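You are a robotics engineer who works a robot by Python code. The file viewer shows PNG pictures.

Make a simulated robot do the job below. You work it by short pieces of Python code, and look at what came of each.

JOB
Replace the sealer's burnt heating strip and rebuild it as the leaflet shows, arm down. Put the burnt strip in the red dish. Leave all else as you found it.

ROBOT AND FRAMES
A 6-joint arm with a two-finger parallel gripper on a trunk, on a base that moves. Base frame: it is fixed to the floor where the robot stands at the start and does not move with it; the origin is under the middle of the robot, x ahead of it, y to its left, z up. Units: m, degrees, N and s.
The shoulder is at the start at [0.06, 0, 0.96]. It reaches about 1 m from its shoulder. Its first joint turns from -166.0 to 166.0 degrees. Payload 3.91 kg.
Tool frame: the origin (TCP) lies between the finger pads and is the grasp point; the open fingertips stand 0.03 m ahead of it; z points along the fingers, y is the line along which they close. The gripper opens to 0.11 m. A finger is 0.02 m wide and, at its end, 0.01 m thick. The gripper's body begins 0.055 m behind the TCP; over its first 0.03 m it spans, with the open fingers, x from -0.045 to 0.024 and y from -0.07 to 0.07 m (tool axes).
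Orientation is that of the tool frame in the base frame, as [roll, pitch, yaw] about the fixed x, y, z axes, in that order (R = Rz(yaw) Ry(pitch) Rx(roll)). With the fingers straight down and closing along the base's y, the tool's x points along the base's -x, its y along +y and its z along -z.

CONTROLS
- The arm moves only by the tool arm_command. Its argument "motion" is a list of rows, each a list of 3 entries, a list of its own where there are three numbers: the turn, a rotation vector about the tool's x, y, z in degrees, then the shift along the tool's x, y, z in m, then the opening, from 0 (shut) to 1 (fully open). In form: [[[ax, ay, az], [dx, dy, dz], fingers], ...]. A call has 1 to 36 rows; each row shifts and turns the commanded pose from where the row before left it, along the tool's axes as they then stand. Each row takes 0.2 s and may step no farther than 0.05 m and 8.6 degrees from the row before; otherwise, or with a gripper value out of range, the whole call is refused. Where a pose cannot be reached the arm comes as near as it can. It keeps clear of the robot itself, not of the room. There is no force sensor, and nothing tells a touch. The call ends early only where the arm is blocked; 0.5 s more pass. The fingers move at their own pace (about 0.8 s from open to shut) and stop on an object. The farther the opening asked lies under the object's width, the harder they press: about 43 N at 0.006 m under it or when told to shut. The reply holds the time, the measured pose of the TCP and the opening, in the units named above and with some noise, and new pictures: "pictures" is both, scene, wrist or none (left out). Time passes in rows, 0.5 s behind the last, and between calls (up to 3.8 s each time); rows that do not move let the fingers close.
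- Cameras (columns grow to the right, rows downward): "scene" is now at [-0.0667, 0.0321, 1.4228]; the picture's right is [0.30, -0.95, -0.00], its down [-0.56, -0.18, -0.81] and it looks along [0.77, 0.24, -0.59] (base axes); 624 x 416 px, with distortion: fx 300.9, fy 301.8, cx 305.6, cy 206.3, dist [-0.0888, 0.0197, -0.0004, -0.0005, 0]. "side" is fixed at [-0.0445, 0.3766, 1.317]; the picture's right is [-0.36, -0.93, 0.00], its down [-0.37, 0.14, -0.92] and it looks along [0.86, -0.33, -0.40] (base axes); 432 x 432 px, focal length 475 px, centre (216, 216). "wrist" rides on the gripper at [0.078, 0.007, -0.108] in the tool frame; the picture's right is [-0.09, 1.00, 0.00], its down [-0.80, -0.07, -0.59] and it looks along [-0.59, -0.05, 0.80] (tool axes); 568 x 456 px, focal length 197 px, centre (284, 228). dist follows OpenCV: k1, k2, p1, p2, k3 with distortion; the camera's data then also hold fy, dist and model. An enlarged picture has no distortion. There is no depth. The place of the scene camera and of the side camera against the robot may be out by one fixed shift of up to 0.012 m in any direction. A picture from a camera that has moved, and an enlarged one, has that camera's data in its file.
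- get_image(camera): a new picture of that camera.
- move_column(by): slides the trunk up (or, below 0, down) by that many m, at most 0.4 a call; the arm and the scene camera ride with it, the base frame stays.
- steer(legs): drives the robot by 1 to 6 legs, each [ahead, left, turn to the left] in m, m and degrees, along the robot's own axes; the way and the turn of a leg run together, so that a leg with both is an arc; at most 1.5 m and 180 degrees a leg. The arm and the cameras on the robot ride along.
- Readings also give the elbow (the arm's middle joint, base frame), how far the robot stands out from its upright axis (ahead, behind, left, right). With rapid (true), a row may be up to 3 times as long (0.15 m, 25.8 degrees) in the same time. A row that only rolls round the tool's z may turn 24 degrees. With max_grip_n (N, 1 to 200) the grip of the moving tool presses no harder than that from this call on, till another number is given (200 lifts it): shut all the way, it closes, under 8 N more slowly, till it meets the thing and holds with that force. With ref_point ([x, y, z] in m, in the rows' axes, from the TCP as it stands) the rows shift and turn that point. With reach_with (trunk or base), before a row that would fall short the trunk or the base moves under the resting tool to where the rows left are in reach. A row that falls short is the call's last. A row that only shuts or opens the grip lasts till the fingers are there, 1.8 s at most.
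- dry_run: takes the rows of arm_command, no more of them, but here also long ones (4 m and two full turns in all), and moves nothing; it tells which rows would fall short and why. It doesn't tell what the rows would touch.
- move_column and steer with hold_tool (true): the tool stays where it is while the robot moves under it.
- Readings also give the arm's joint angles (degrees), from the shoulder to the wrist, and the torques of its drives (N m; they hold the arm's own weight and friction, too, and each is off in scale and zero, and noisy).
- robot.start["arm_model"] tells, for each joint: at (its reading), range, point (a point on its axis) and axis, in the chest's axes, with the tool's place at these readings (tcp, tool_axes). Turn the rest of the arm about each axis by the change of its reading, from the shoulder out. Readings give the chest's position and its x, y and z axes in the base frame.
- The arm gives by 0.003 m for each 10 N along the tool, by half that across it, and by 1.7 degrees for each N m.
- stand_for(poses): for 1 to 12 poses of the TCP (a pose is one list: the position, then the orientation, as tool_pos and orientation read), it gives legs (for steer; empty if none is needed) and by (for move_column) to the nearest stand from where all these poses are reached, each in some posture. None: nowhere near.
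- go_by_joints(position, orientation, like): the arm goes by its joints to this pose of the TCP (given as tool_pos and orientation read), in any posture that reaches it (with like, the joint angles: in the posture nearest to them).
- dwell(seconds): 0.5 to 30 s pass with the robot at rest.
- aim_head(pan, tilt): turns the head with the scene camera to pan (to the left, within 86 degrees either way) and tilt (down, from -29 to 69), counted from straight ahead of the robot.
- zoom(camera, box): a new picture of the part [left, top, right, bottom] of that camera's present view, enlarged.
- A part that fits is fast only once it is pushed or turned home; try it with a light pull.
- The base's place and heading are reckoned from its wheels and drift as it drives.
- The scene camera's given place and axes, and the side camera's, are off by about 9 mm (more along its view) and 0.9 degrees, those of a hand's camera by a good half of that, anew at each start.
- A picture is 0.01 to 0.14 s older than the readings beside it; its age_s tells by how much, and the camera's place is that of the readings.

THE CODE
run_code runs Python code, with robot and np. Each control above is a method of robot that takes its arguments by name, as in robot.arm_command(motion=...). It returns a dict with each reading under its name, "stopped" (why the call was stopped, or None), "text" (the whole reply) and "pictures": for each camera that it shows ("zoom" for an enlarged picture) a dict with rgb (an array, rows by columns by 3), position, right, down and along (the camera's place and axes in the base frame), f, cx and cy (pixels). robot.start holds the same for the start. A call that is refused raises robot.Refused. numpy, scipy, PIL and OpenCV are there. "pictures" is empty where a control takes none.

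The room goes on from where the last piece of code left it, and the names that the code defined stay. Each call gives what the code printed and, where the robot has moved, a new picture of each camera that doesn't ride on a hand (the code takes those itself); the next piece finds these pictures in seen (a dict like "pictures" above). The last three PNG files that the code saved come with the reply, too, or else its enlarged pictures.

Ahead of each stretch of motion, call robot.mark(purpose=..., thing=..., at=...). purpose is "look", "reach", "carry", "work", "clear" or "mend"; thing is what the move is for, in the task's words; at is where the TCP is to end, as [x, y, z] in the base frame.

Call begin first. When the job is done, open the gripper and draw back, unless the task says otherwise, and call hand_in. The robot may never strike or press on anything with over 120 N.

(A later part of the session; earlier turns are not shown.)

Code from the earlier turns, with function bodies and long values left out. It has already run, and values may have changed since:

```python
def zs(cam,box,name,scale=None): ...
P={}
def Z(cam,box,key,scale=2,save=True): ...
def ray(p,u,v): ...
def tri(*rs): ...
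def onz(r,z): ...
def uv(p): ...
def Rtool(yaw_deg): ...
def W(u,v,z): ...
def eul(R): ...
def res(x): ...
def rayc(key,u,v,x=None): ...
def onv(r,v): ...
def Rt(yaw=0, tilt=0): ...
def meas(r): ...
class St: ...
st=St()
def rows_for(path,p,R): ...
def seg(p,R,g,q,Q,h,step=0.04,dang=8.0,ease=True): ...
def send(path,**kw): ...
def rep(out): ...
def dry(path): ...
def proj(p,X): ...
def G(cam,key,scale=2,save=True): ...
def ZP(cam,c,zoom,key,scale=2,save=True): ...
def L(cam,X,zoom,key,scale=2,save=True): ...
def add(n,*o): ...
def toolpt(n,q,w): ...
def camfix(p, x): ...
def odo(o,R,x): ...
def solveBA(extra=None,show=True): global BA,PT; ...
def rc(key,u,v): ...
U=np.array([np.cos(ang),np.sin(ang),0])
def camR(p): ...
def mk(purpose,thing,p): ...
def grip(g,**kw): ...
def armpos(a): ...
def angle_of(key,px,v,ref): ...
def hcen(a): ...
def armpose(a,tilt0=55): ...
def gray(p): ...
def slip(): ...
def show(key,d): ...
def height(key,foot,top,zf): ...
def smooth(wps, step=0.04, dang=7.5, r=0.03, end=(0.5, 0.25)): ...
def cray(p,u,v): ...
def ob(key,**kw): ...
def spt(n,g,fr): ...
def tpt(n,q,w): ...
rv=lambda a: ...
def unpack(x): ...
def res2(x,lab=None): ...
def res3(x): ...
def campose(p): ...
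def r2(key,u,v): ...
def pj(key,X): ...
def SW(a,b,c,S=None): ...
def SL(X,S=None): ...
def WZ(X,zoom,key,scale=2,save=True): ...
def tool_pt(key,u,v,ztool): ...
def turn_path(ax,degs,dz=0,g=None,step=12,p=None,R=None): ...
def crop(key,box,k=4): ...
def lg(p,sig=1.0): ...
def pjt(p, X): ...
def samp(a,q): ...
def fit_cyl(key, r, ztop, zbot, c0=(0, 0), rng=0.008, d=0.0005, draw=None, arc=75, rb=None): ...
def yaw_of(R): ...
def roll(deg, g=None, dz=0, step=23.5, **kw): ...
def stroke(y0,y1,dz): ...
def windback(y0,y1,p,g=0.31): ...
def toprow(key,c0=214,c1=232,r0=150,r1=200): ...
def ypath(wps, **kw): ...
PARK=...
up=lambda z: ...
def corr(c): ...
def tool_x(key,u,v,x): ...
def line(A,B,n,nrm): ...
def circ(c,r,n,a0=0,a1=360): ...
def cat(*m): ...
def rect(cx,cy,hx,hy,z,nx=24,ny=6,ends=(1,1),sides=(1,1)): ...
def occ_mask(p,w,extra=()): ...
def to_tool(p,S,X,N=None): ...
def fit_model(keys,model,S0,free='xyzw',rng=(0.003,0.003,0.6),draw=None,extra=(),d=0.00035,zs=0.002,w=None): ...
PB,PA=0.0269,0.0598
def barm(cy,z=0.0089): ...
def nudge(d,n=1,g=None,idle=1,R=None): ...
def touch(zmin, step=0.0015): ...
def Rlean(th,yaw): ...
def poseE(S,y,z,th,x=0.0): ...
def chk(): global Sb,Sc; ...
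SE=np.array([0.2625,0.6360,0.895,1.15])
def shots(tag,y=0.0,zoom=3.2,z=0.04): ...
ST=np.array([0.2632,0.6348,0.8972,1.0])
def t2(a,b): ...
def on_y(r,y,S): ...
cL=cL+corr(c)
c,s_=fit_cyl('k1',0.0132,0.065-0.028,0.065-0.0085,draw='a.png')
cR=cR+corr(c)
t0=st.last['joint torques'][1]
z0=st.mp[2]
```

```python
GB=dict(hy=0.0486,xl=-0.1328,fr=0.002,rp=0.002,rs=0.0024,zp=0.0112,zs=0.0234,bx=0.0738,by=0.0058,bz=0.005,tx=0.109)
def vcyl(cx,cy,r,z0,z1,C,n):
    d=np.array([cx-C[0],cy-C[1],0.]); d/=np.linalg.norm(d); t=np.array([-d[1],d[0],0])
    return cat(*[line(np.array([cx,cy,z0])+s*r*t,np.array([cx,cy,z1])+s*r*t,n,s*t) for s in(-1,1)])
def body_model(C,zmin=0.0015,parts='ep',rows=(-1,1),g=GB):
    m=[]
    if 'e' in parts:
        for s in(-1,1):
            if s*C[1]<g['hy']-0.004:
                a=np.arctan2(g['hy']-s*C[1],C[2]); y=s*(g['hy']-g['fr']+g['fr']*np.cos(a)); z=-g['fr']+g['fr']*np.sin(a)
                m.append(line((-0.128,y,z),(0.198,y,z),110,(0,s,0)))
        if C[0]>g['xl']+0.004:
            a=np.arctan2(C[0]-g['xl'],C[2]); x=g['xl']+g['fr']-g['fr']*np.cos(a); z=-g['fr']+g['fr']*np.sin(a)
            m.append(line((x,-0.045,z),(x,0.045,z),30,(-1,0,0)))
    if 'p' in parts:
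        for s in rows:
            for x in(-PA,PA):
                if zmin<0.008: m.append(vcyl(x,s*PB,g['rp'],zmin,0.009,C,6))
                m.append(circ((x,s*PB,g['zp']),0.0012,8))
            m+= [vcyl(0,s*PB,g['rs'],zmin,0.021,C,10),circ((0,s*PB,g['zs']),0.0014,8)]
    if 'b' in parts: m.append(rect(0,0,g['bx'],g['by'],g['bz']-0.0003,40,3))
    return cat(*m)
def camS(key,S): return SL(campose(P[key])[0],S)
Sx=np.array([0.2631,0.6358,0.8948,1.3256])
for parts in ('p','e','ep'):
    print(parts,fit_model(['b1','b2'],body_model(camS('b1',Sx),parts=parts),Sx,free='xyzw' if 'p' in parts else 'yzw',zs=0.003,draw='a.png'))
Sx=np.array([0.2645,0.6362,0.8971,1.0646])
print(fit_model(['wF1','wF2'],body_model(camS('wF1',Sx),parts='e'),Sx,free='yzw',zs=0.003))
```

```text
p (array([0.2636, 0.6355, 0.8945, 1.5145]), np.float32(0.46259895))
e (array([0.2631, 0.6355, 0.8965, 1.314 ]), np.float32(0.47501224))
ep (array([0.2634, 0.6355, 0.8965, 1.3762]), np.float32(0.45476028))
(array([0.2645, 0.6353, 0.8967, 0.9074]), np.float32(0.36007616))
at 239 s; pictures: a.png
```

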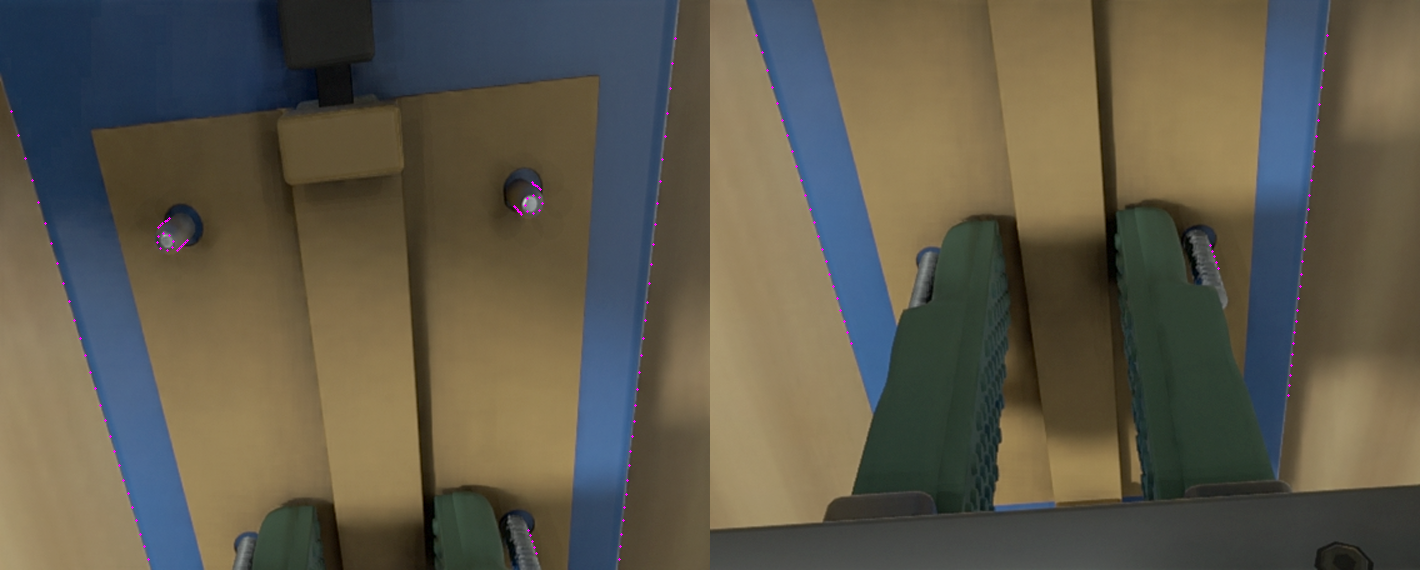

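```python
mk('clear',"the right red cap",PARK['cR']+up(0.93))
send([(PARK['cR']+up(0.8808),st.R,0)]); grip(0.35)
WZ(st.p-[0,0,0.024],5,'pk_cR',save=False); print(fit_cyl('pk_cR',0.0132,0.043-0.028,0.043-0.0085))
nL=SW(-0.109,0,0.0155+0.03)
mk('reach',"the left brass nut",nL)
send(ypath([(PARK['cR']+up(0.975),-10,0.35),(nL+up(0.04),-78,0.28),(nL+up(0.012),-85,0.28)],r=[0.04,0.015],dang=8.3)+[(nL+up(0.012),Rt(-85),0.28)])
WZ(st.p-[0,0,0.04],6,'n1'); c,s_=fit_cyl('n1',0.0098,0.0575-0.0188,0.0575-0.009,draw='a.png'); print(c,s_,st.last['joint angles'])
WZ(st.p+st.R@np.array([0.005,0.035,0.05]),2.4,'n2',save=False); P['n2']['w']=st.last['gripper_width']
S_,sc_=fit_model(['n2'],body_model(camS('n2',SE),parts='pb'),SE,zs=0.003,draw='b.png'); print(S_,sc_,SL(st.p,S_))
```

```text
t 239.8 uvz [0.0123 0.6933 0.8802] err mm [-2.7  1.3 -0.6] deg [-0.1   0.   -0.09] w 0.0261 tq [-1.49, -18.22, 1.14, -5.58, -0.53, 0.06, 0.04] chest 0.9582
t 241.0 uvz [0.0111 0.6923 0.8793] err mm [-3.9  0.3 -1.5] deg [-0.1   0.   -0.09] w 0.0383 tq [-0.3, -18.81, 1.02, -7.1, -0.95, 0.09, 0.01] chest 0.9583
(array([-0.0001,  0.0001]), np.float32(0.42199948))
t 244.3 uvz [0.1495 0.636  0.9519] err mm [-4.   2.2 -0.6] deg [-0.31  0.07  0.01] w 0.0313 tq [-0.43, -16.01, 1.04, -7.89, -1.02, -0.03, -0.01] chest 0.9583
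[0.0003 0.0013] 0.5344407 [29.3, 25.2, 0.0, 92.8, -0.1, 62.3, 167.5]
[0.2641 0.6348 0.8957 1.0398] 0.43632215 [-0.1106  0.001   0.0568]
at 244 s; pictures: scene, side, n1.png, a.png, b.png
```

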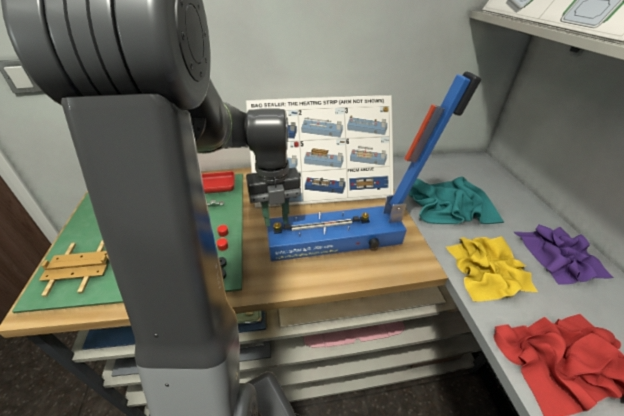

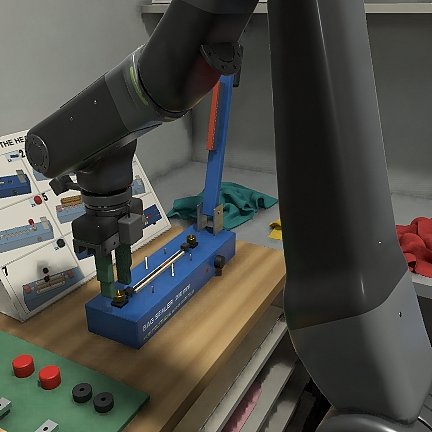

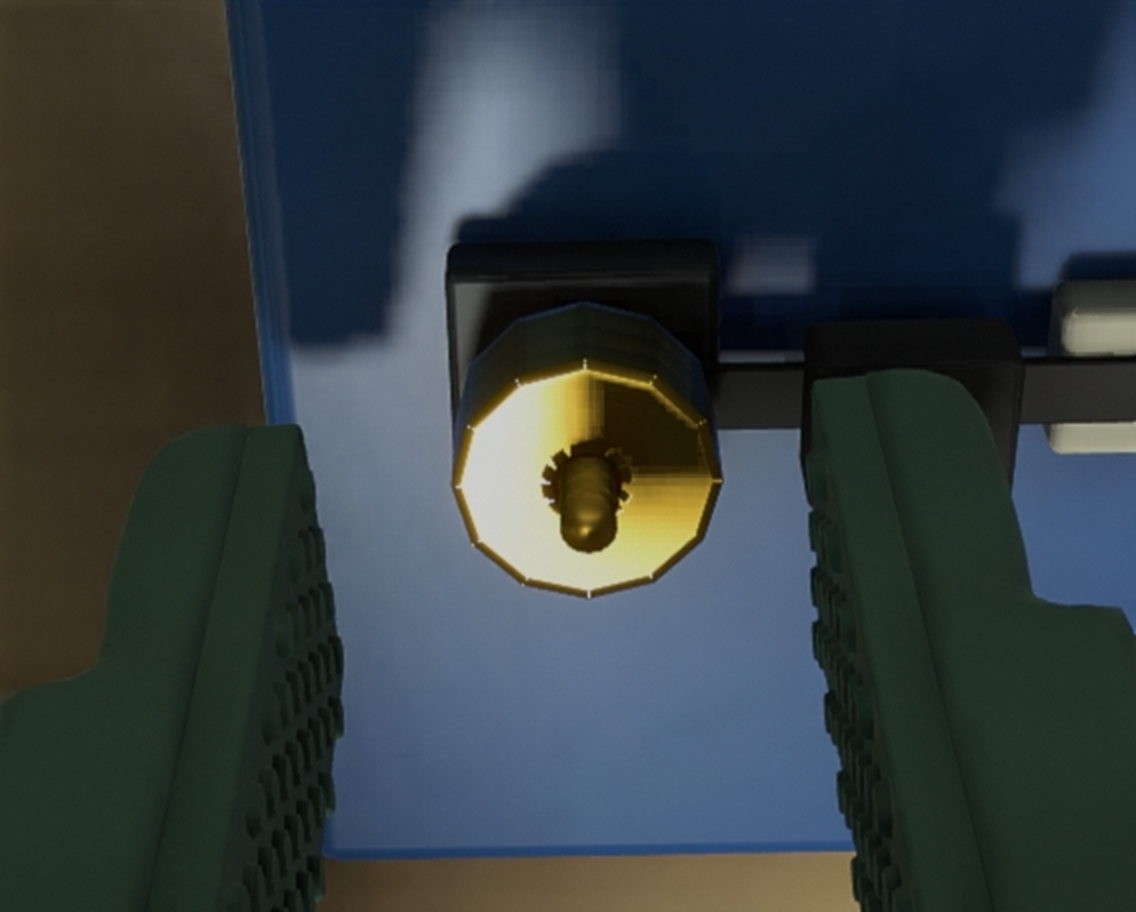

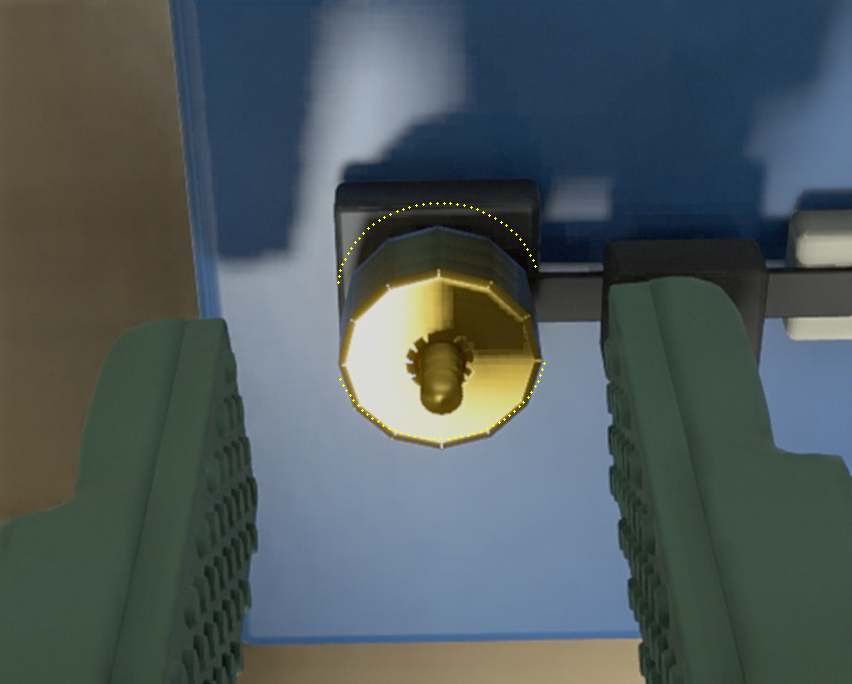

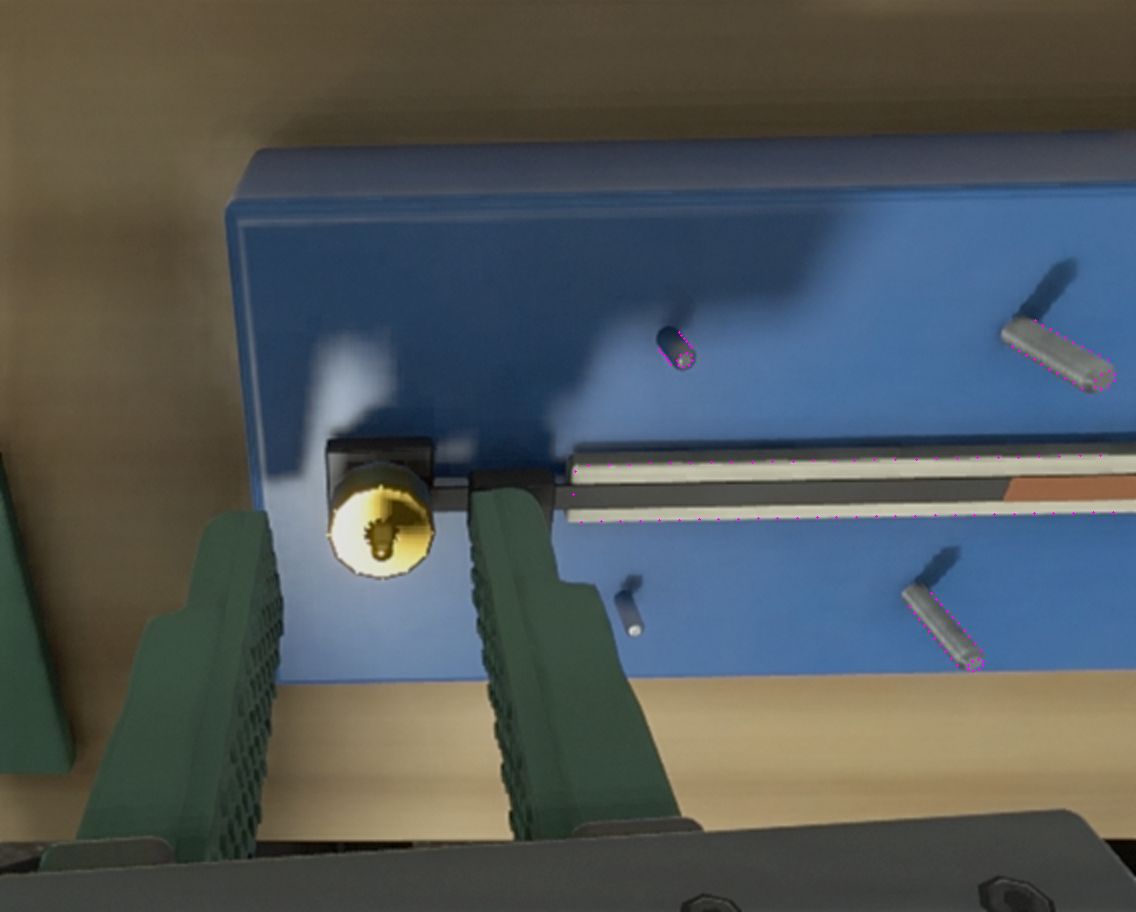

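```python
pts_=np.array([tool_pt('n1',*px,0.0568-0.0185) for px in [(454,487),(722,481),(585,360),(590,599)]]); print(pts_, pts_.mean(0), np.linalg.norm(pts_[0]-pts_[1]),np.linalg.norm(pts_[2]-pts_[3]))
print(tool_pt('n1',583,302,0.0568-0.0085))
SL_=S_.copy()
nL=SW(-0.109,0,0.0455,SL_)
send([(nL+up(0.008),Rt(-79),st.g),(nL+up(0.003),Rt(-74),st.g),(nL+up(0.0008),Rt(-74),st.g),(nL,Rt(-74),st.g),(nL,Rt(-74),st.g)])
def nutfit(S,side=1,draw=None):
    ydir=np.sign(st.R[:,1]@U)*side
    WZ(st.p+st.R@np.array([0.005,0.04*ydir,0.042]),2.4,'n2',save=False); P['n2']['w']=st.last['gripper_width']
    S2,sc_=fit_model(['n2'],body_model(camS('n2',S),parts='pb'),S,zs=0.003,draw=draw,rng=(0.002,0.002,0.3)); q=SL(st.p,S2); print('fit',S2,round(float(sc_),3),'tool',q); return S2,q
S_,q=nutfit(SL_,draw='a.png')
L('side',SW(-0.105,0,0.02),6,'dN1')
L('scene',SW(-0.105,0,0.02),6,'sN1')
```

```text
[[-0.0004 -0.008   0.0383]
 [-0.0016  0.0105  0.0383]
 [ 0.0083  0.0018  0.0383]
 [-0.0103  0.0007  0.0383]] [-0.001   0.0013  0.0383] 0.018501929751397063 0.018727464912853323
[0.0079 0.0018 0.0483]
t 245.6 uvz [0.1506 0.6325 0.9418] err mm [-4.5 -0.3  0.6] deg [-0.16 -0.15 -0.19] w 0.0313 tq [-0.07, -15.44, 0.98, -7.43, -0.98, -0.11, 0.03] chest 0.9583
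fit [0.2637 0.6356 0.895  1.3075] 0.452 tool [-0.1086 -0.0003  0.0462]
at 246 s; pictures: scene, side, a.png, dN1.png, sN1.png
```

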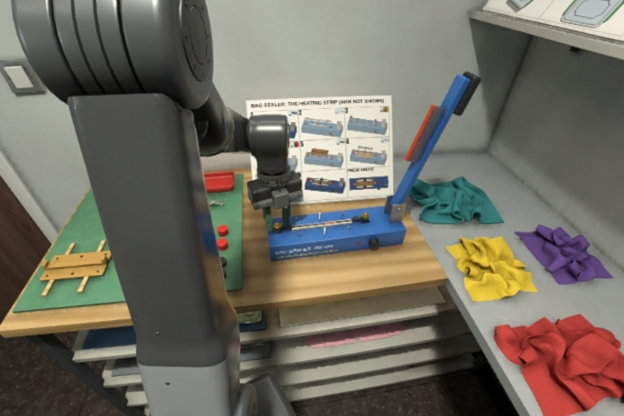

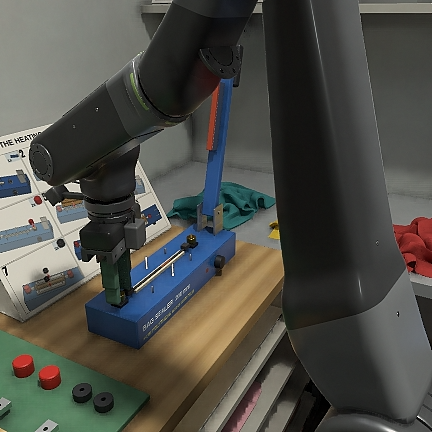

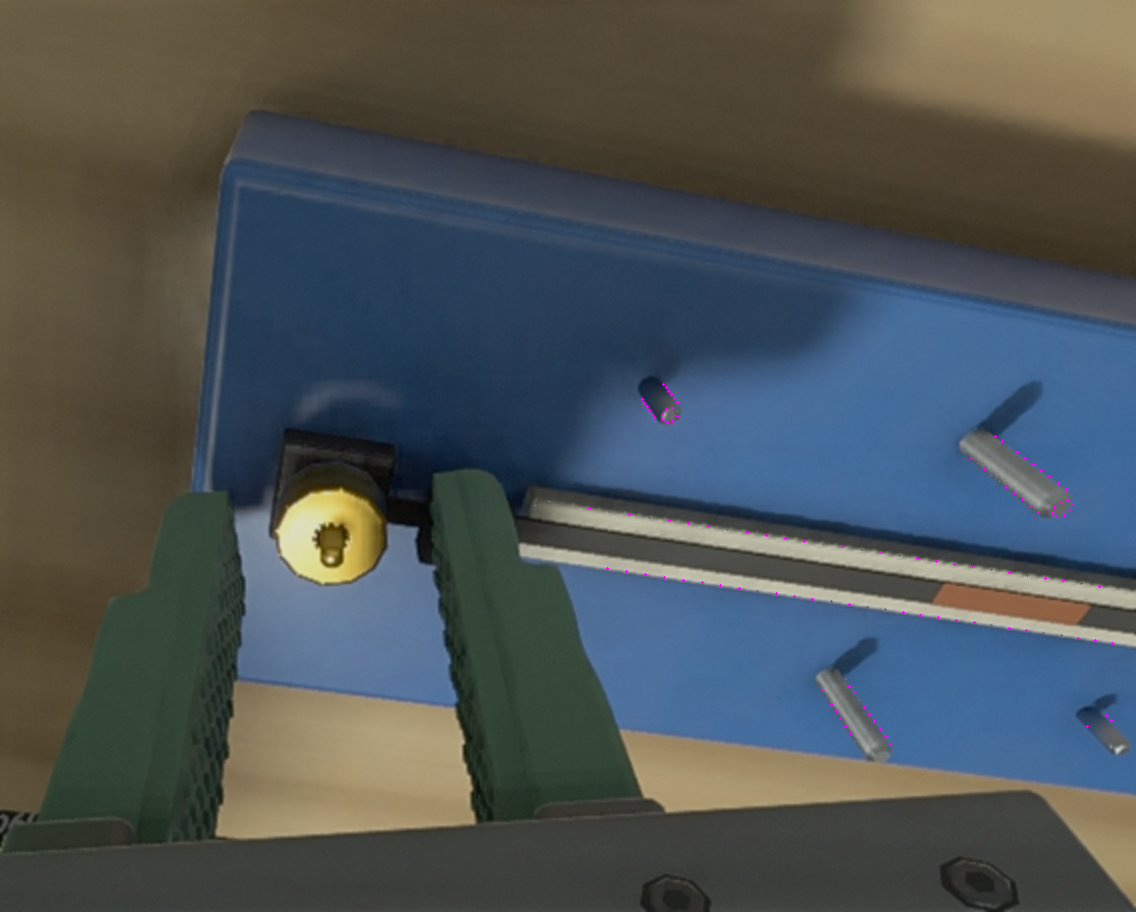

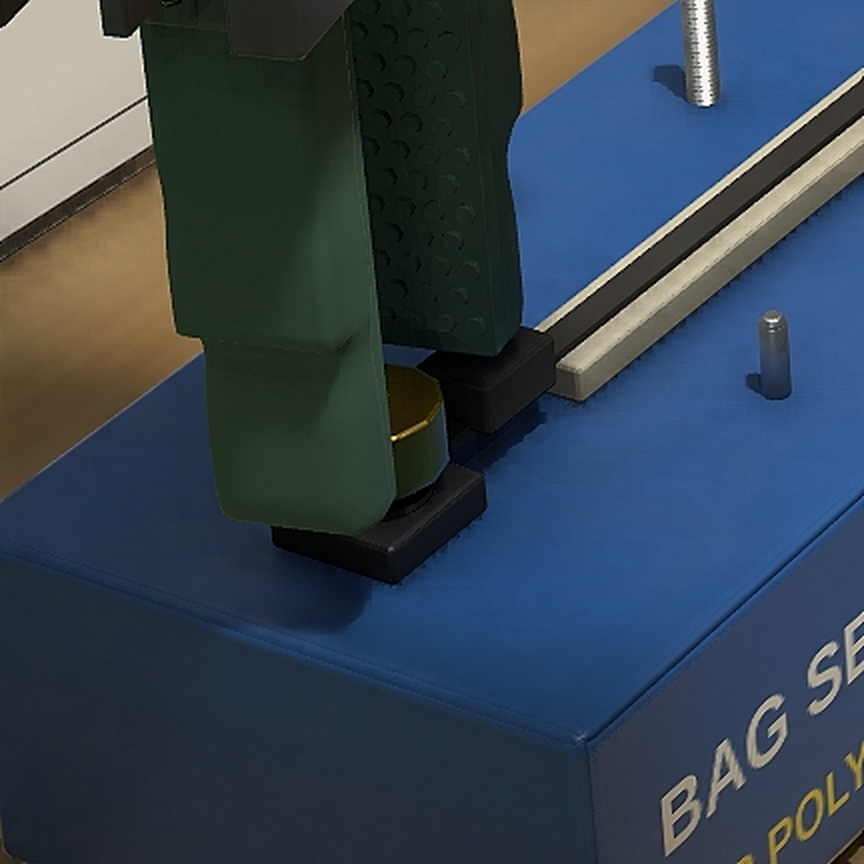

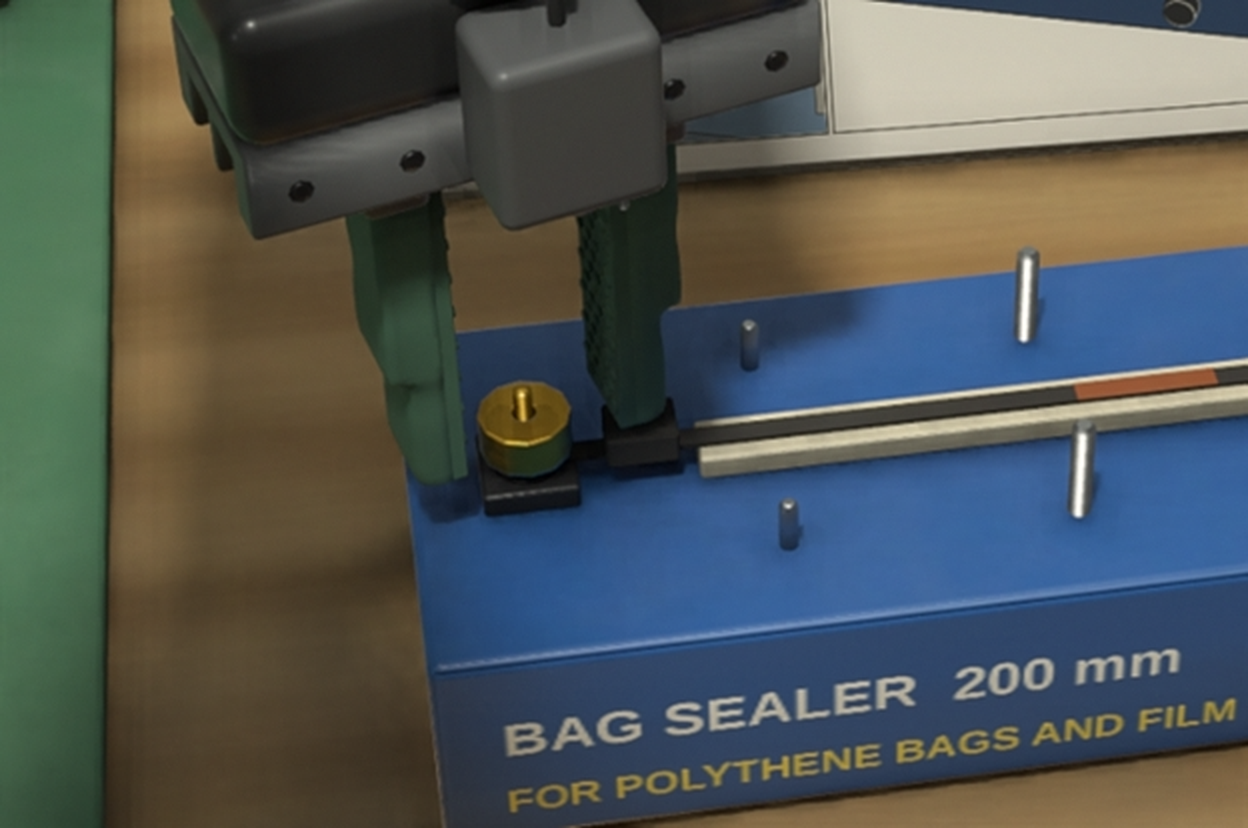

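```python
print('tip',t2(('sN1',623,425),('dN1',494,356)))
print('lug FL top',t2(('sN1',608,440),('dN1',484,388)),'FR top',t2(('sN1',677,434),('dN1',553,333)))
print('pinFL',t2(('sN1',789,502),('dN1',772,315)),'bed FL top',t2(('sN1',701,460),('dN1',581,371)))
print('nut vertex front',t2(('sN1',527,444),('dN1',441,405)),t2(('sN1',503,441),('dN1',424,426)))
print('nut top centre',t2(('sH1',452,382),('dH1',393,358)), 'nut front bottom',t2(('sH1',457,449),('dH1',468,420)))
```

```text
tip (array([-0.0896, -0.0044,  0.0161]), [0.0002, 0.0002])
lug FL top (array([-0.0928, -0.005 ,  0.0132]), [0.0001, 0.0001]) FR top (array([-0.0789, -0.0058,  0.0137]), [0.0001, 0.0001])
pinFL (array([-0.0593, -0.0266,  0.0115]), [0.0001, 0.0001]) bed FL top (array([-0.0742, -0.0059,  0.0055]), [0.0002, 0.0002])
nut vertex front (array([-0.1095, -0.0121,  0.022 ]), [0.0003, 0.0003]) (array([-0.1142, -0.0125,  0.0226]), [0.0006, 0.0006])
nut top centre (array([-0.1088,  0.0005,  0.0181]), [0.0002, 0.0002]) nut front bottom (array([-0.1094, -0.0116,  0.0123]), [0.0004, 0.0004])
at 246 s; pictures: none, as the robot has not moved
```

```python
nL=st.p+W(-0.0004,0.0003,-0.0013)
send([(nL,st.R,st.g)]); mk('work',"the left brass nut",nL)
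grip(0,max_grip_n=20)
S_,q=nutfit(S_)
assert 0.0441<q[2]<0.0462
WZ(st.p-[0,0,0.028],6,'n1')
stroke(-74,250,0.002); turns=324
L('side',SW(-0.105,0,0.02),6,'dN2')
WZ(st.p-[0,0,0.028],6,'n3')
```

```text
t 246.3 uvz [0.1501 0.634  0.9395] err mm [-4.7  0.9 -0.4] deg [-0.26 -0.18 -0.29] w 0.0313 tq [0.14, -15.16, 0.93, -7.89, -0.97, 0.05, -0.03] chest 0.9583
t 247.8 uvz [0.1501 0.6339 0.9393] err mm [-4.7  0.8 -0.6] deg [-0.34  0.11 -0.09] w 0.0178 tq [-0.07, -16.32, 1.02, -9.36, -1.45, -0.67, 0.05] chest 0.9583
fit [0.2638 0.6362 0.8962 1.2657] 0.451 tool [-0.1091 -0.0007  0.0438]
Traceback (most recent call last):
  File "code82", line 6, in <module>
    assert 0.0441<q[2]<0.0462
           ^^^^^^^^^^^^^^^^^^
AssertionError
at 248 s; pictures: scene, side, 455_zoom.png
```

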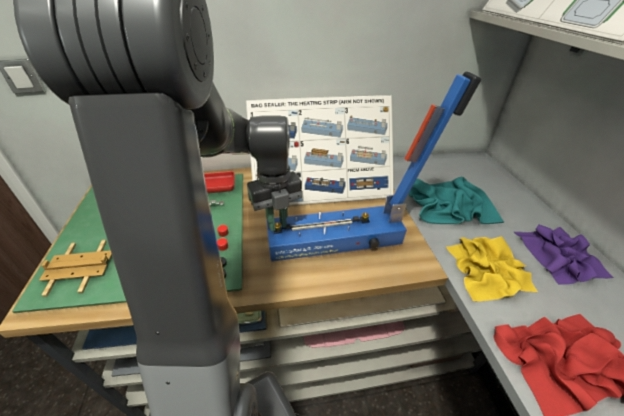

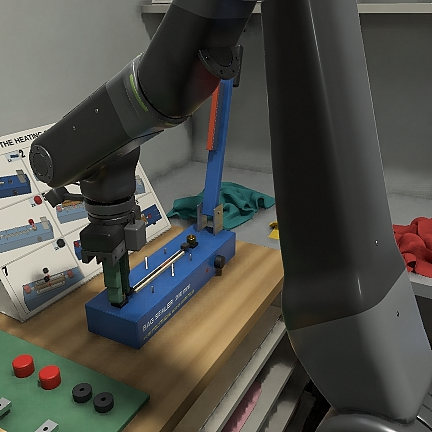

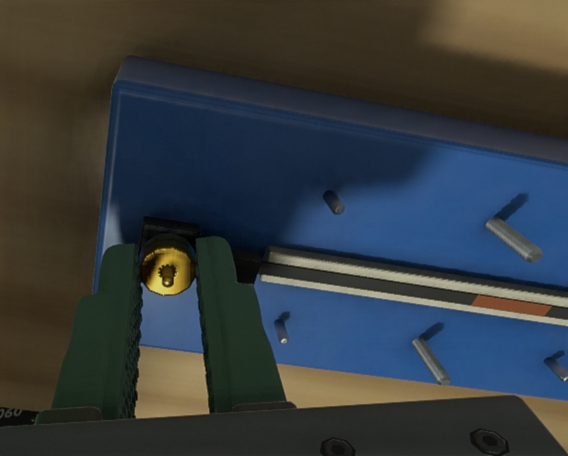

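```python
WZ(st.p-[0,0,0.028],6,'n1')
p=st.p+up(0.002)
send([(p,Rt(y),0) for y in (-70,-58,-40,-20,0,15,25,35,45,55,65)])
L('side',SW(-0.105,0,0.02),6,'dN2')
WZ(st.p-[0,0,0.028],6,'n3')
```

```text
t 250.3 uvz [0.151  0.6348 0.9407] err mm [-3.7  1.7 -1.2] deg [-0.36 -0.05  0.01] w 0.0178 tq [0.82, -18.42, 0.97, -9.8, -2.25, -0.17, -0.03] chest 0.9583
at 250 s; pictures: scene, side, n1.png, dN2.png, n3.png
```

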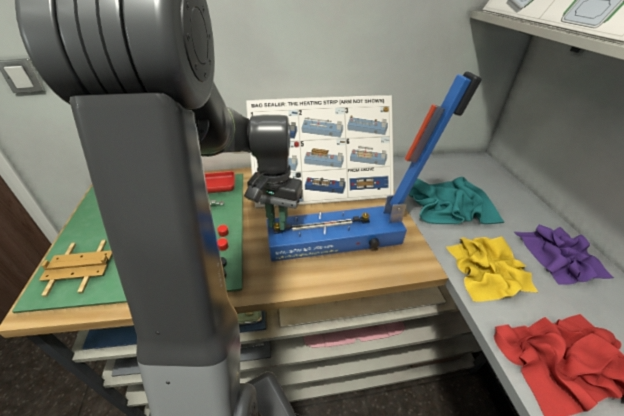

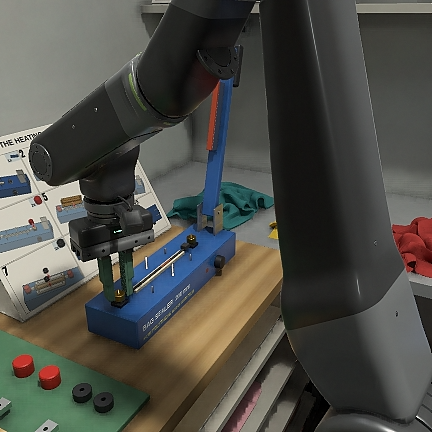

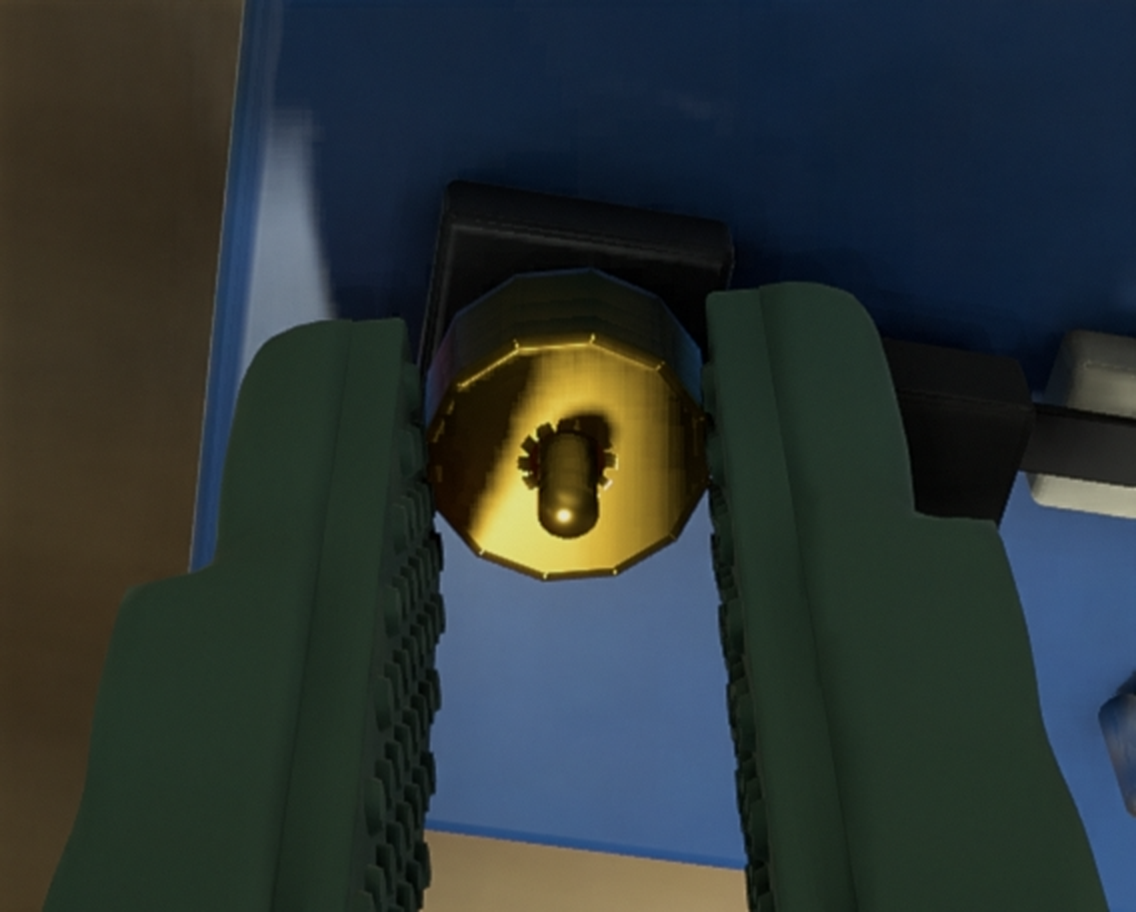

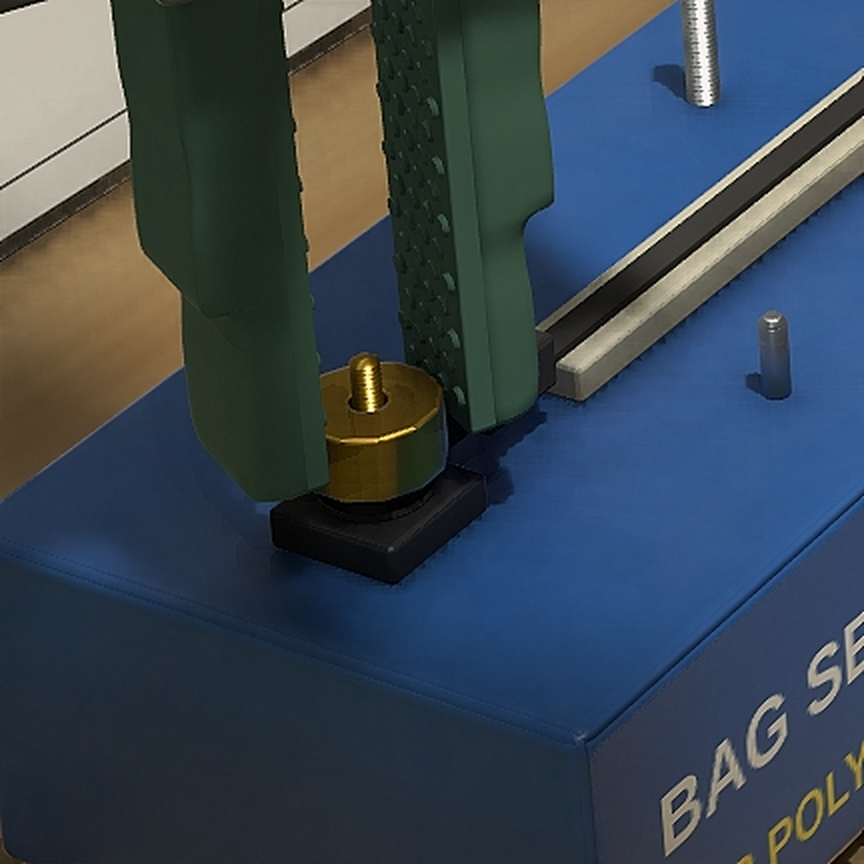

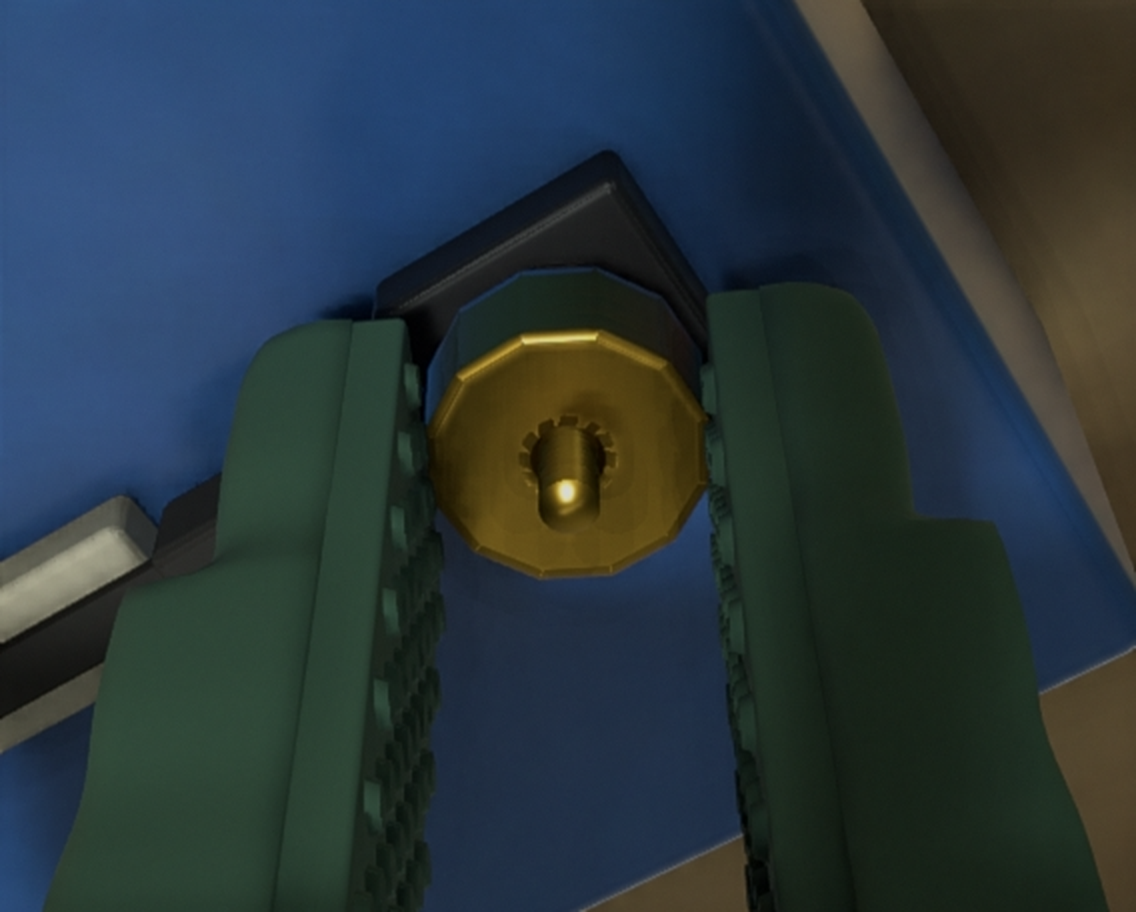

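```python
def spin(y0,y1,p,g,pend=None,**kw):
    s=np.sign(y1-y0); n=int(np.ceil(abs(y1-y0-s*16)/23.5))
    ys=list(np.linspace(y0+8*s,y1-8*s,n+1))
    path=[(p,Rt(y),g) for y in ys]
    if pend is None: path+=[(p,Rt(y1),g)]
    else: path+=[((p+pend)/2,Rt(y1-2*s),g),(pend,Rt(y1),g)]
    return send(path,**kw)
spin(65,250,st.p.copy(),0); turns=324
S_,q=nutfit(S_); print('after stroke',q[2])
def unscrew(cen,y0,y1,turns,S,side=1,maxn=6,pre=0.0025):
    for i in range(maxn):
        cen=cen+up(0.0007*(y1-y0)/360)
        grip(0.25); spin(y1,y0,cen+up(0.0018),0.25,pend=cen)
        grip(0); S,q=nutfit(S,side); z0=q[2]
        if not 0.0438<z0<0.0485 or abs(st.last['gripper_width']-0.018)>0.001: print('check grip'); break
        spin(y0,y1,cen+up(pre if turns<900 else 0.0035),0); turns+=y1-y0
        S,q=nutfit(S,side); print('== turned',turns,'rise',round((q[2]-z0)*1000,2))
        if q[2]-z0>0.0018 or st.last['stopped']: break
    return cen,turns,S
nL=nL+up(0.0005)
nL,turns,S_=unscrew(nL,-80,250,turns,S_,maxn=2)
L('side',SW(-0.105,0,0.02),6,'dN2')
WZ(st.p-[0,0,0.028],6,'n3')
```

```text
t 252.6 uvz [0.151  0.6339 0.9406] err mm [-3.7  0.8 -1.3] deg [-0.25  0.2  -0.09] w 0.0178 tq [1.43, -17.38, 0.99, -9.6, -2.17, -0.14, 0.1] chest 0.9582
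fit [0.2643 0.6371 0.8956 2.0051] 0.465 tool [-0.1096 -0.0002  0.0464]
after stroke 0.04635290111393675
t 253.3 uvz [0.1535 0.6333 0.9418] err mm [-1.3  0.1 -0.1] deg [-0.2  -0.25  0.01] w 0.0275 tq [-0.74, -15.48, 1.0, -7.29, -1.11, -0.04, 0.06] chest 0.9593
t 257.0 uvz [0.1518 0.6345 0.9418] err mm [-2.9  1.4  0.7] deg [-0.21  0.06  0.01] w 0.0275 tq [-0.41, -15.48, 1.01, -7.9, -0.97, 0.06, 0.01] chest 0.9593
t 258.1 uvz [0.1518 0.633  0.941 ] err mm [-2.9 -0.2 -0.1] deg [-0.28 -0.15 -0.09] w 0.018 tq [-0.42, -15.87, 0.94, -9.15, -1.43, -0.43, 0.08] chest 0.9593
fit [0.264  0.6355 0.8948 1.1801] 0.416 tool [-0.1093 -0.0001  0.0463]
t 261.7 uvz [0.1515 0.634  0.9427] err mm [-3.2  0.9 -0.9] deg [-0.25  0.2  -0.09] w 0.0177 tq [1.39, -18.21, 0.99, -8.74, -2.0, 0.41, 0.05] chest 0.959
fit [0.2643 0.6364 0.8959 1.8409] 0.463 tool [-0.1096  0.0003  0.0477]
== turned 654 rise 1.39
t 262.6 uvz [0.1533 0.6331 0.945 ] err mm [-1.4 -0.   1.4] deg [-0.35 -0.09  0.01] w 0.0278 tq [-0.84, -15.25, 0.99, -7.79, -1.1, 0.05, 0.06] chest 0.961
t 266.2 uvz [0.1537 0.6333 0.9416] err mm [-1.1  0.2 -0.1] deg [-0.31  0.05 -0.19] w 0.0278 tq [-0.47, -16.23, 0.99, -7.35, -1.01, -0.1, -0.02] chest 0.961
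t 267.6 uvz [0.1513 0.6334 0.9406] err mm [-3.4  0.2 -1.1] deg [-0.31  0.05 -0.19] w 0.0176 tq [1.24, -14.83, 0.96, -8.48, -1.77, -0.47, 0.02] chest 0.961
fit [0.264  0.6359 0.8955 1.1378] 0.432 tool [-0.1093 -0.0006  0.0462]
t 271.1 uvz [0.1506 0.6334 0.9431] err mm [-4.1  0.3 -1.1] deg [-0.44 -0.05  0.11] w 0.0175 tq [1.69, -17.35, 1.04, -10.15, -2.64, -0.8, 0.0] chest 0.961
fit [0.2645 0.6365 0.8965 1.5919] 0.457 tool [-0.1098 -0.0003  0.0477]
== turned 984 rise 1.45
at 271 s; pictures: scene, side, dN2.png, n3.png
```

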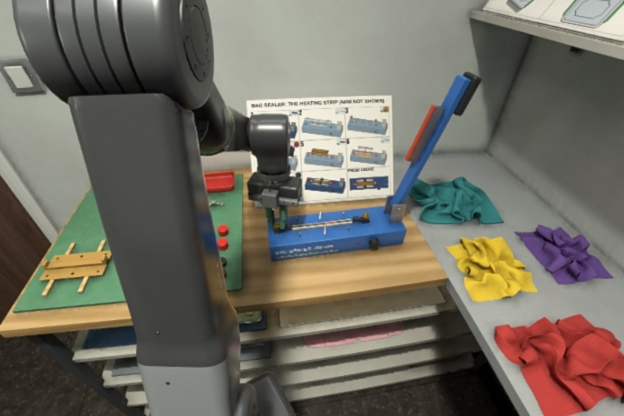

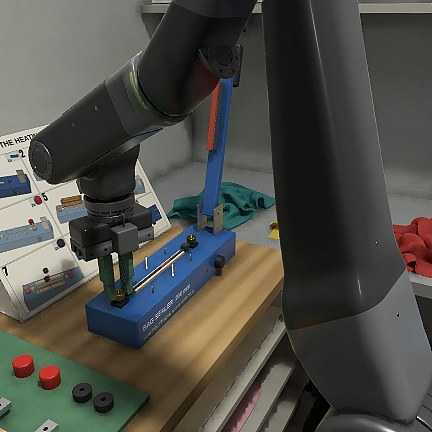

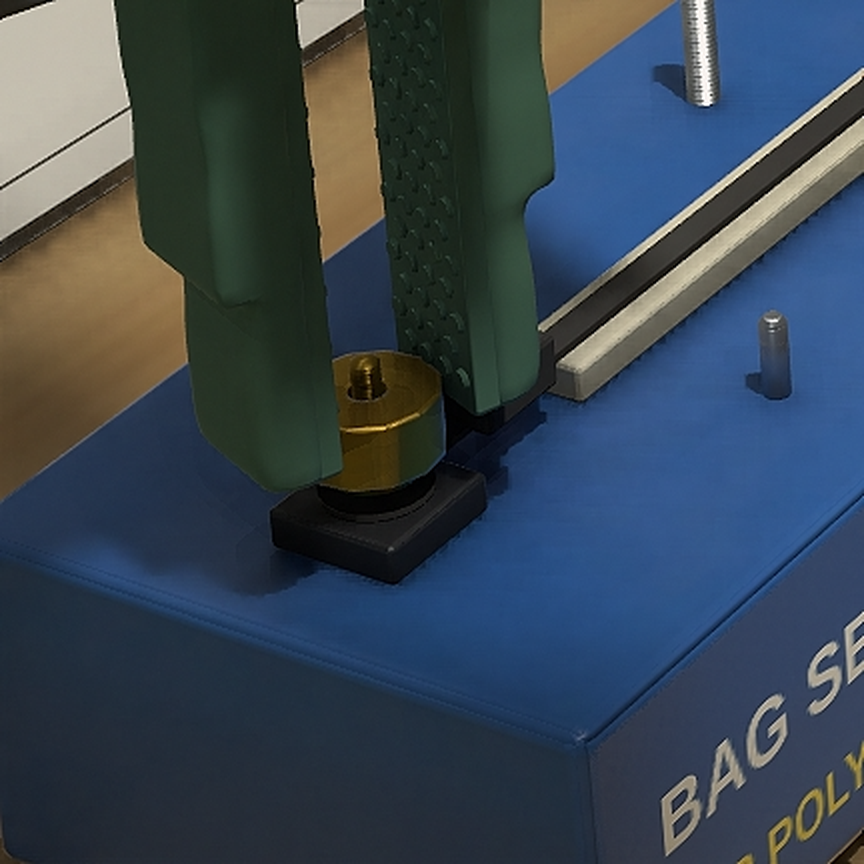

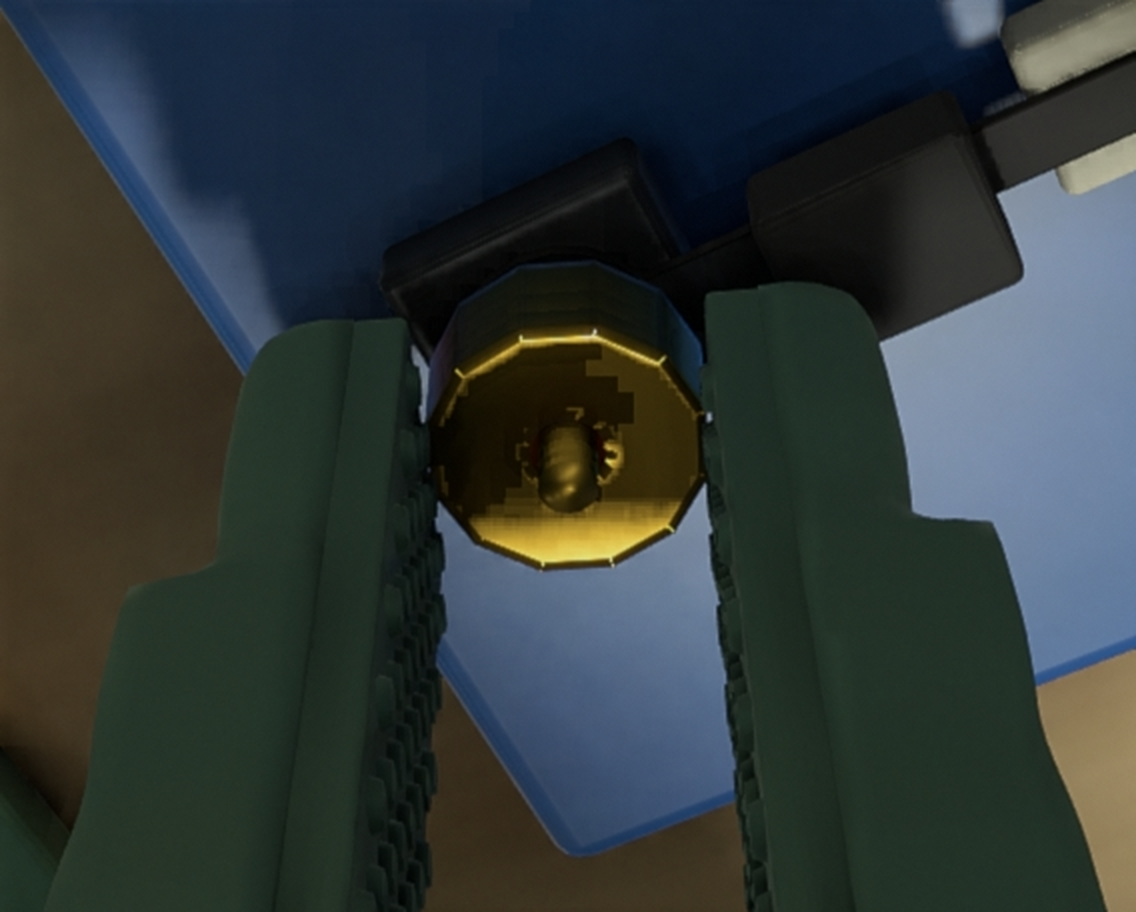

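```python
def unscrew(cen,y0,y1,turns,S,side=1,maxn=6,pre=0.0025,thr=0.0025):
    for i in range(maxn):
        cen=cen+up(0.0005*(y1-y0)/360)
        grip(0.25); spin(y1,y0,cen+up(0.0018),0.25,pend=cen)
        grip(0); S,q=nutfit(S,side); z0=q[2]
        if not 0.0438<z0<0.0485 or abs(st.last['gripper_width']-0.018)>0.001: print('check grip'); break
        spin(y0,y1,cen+up(pre if turns+y1-y0<1250 else 0.0035),0); turns+=y1-y0
        S,q=nutfit(S,side); print('== turned',turns,'rise',round((q[2]-z0)*1000,2))
        if q[2]-z0>thr or st.last['stopped']: break
    return cen,turns,S
nL,turns,S_=unscrew(nL,-80,250,turns,S_,maxn=2)
L('side',SW(-0.105,0,0.02),6,'dN2')
```

```text
t 271.8 uvz [0.1531 0.6329 0.9439] err mm [-1.7 -0.2 -0.3] deg [0.07 0.19 0.31] w 0.0277 tq [-0.45, -15.92, 1.1, -7.39, -1.11, -0.12, 0.07] chest 0.961
t 275.6 uvz [0.1524 0.6332 0.941 ] err mm [-2.3  0.1 -1.2] deg [-0.2  -0.03 -0.29] w 0.0277 tq [-0.2, -15.46, 0.93, -7.36, -0.91, -0.12, 0.0] chest 0.961
t 276.9 uvz [0.1516 0.6325 0.9423] err mm [-3.1 -0.7  0.1] deg [-0.02  0.1  -0.29] w 0.0178 tq [1.59, -15.9, 0.9, -7.86, -1.7, 0.1, -0.01] chest 0.961
fit [0.2641 0.6358 0.8958 1.3634] 0.43 tool [-0.1094 -0.      0.0464]
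t 280.6 uvz [0.1512 0.6343 0.9449] err mm [-3.6  1.1 -0.8] deg [-0.19  0.07  0.11] w 0.0176 tq [-0.14, -16.29, 1.0, -7.4, -1.4, 0.17, 0.04] chest 0.961
fit [0.2641 0.6356 0.895  1.1335] 0.454 tool [-0.1094 -0.0003  0.0507]
== turned 1314 rise 4.3
at 281 s; pictures: scene, side, dN2.png
```

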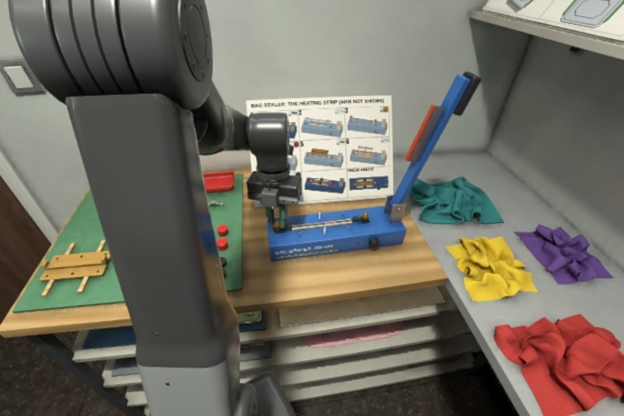

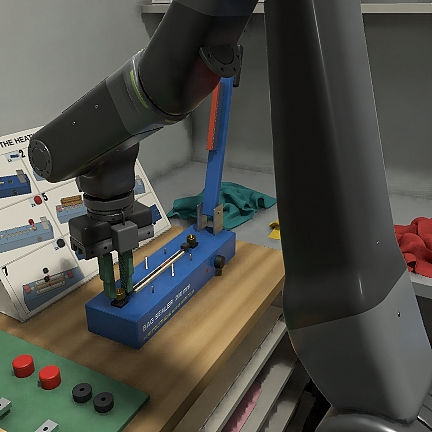

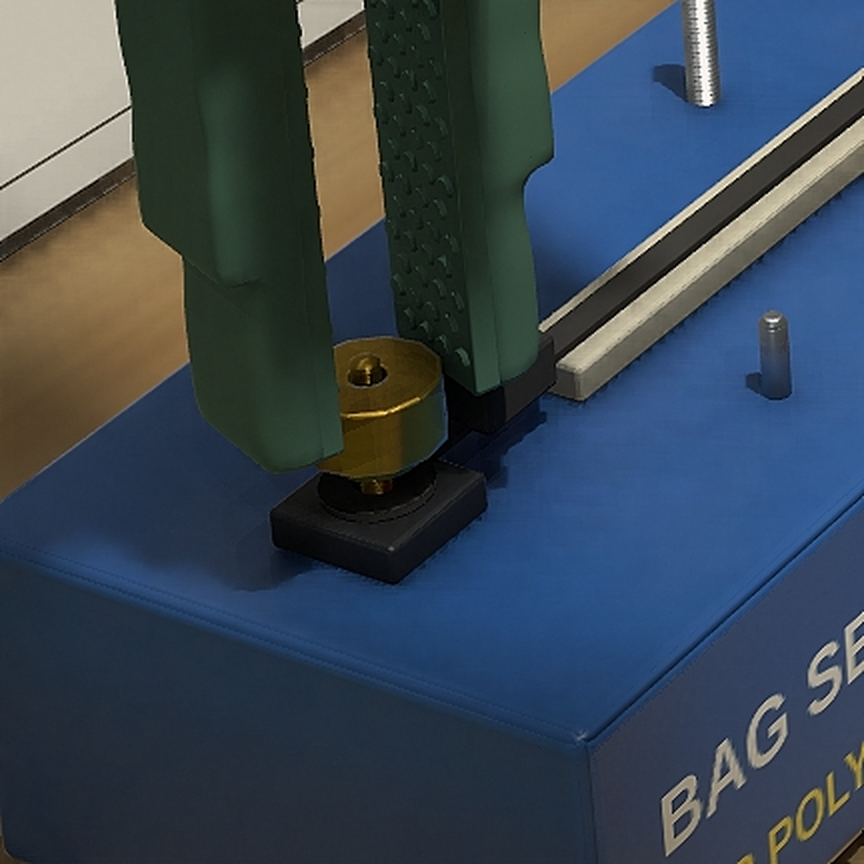

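```python
WZ(st.p-[0,0,0.028],6,'a')
mk('carry',"the left brass nut",PARK['nL']+up(0.885))
p=st.p.copy()
send([(p+up(z),st.R,0) for z in (0.002,0.0045,0.007,0.010,0.0135,0.016,0.016)])
L('side',SW(-0.105,0,0.025),6,'b')
WZ(st.p-[0,0,0.033],6,'nL_up')
```

```text
t 282.0 uvz [0.1527 0.6327 0.9625] err mm [-2.  -0.4  0.8] deg [-0.22 -0.03  0.01] w 0.0176 tq [-0.59, -15.38, 1.0, -8.13, -1.06, 0.04, 0.06] chest 0.961
at 282 s; pictures: scene, side, a.png, b.png, nL_up.png
```

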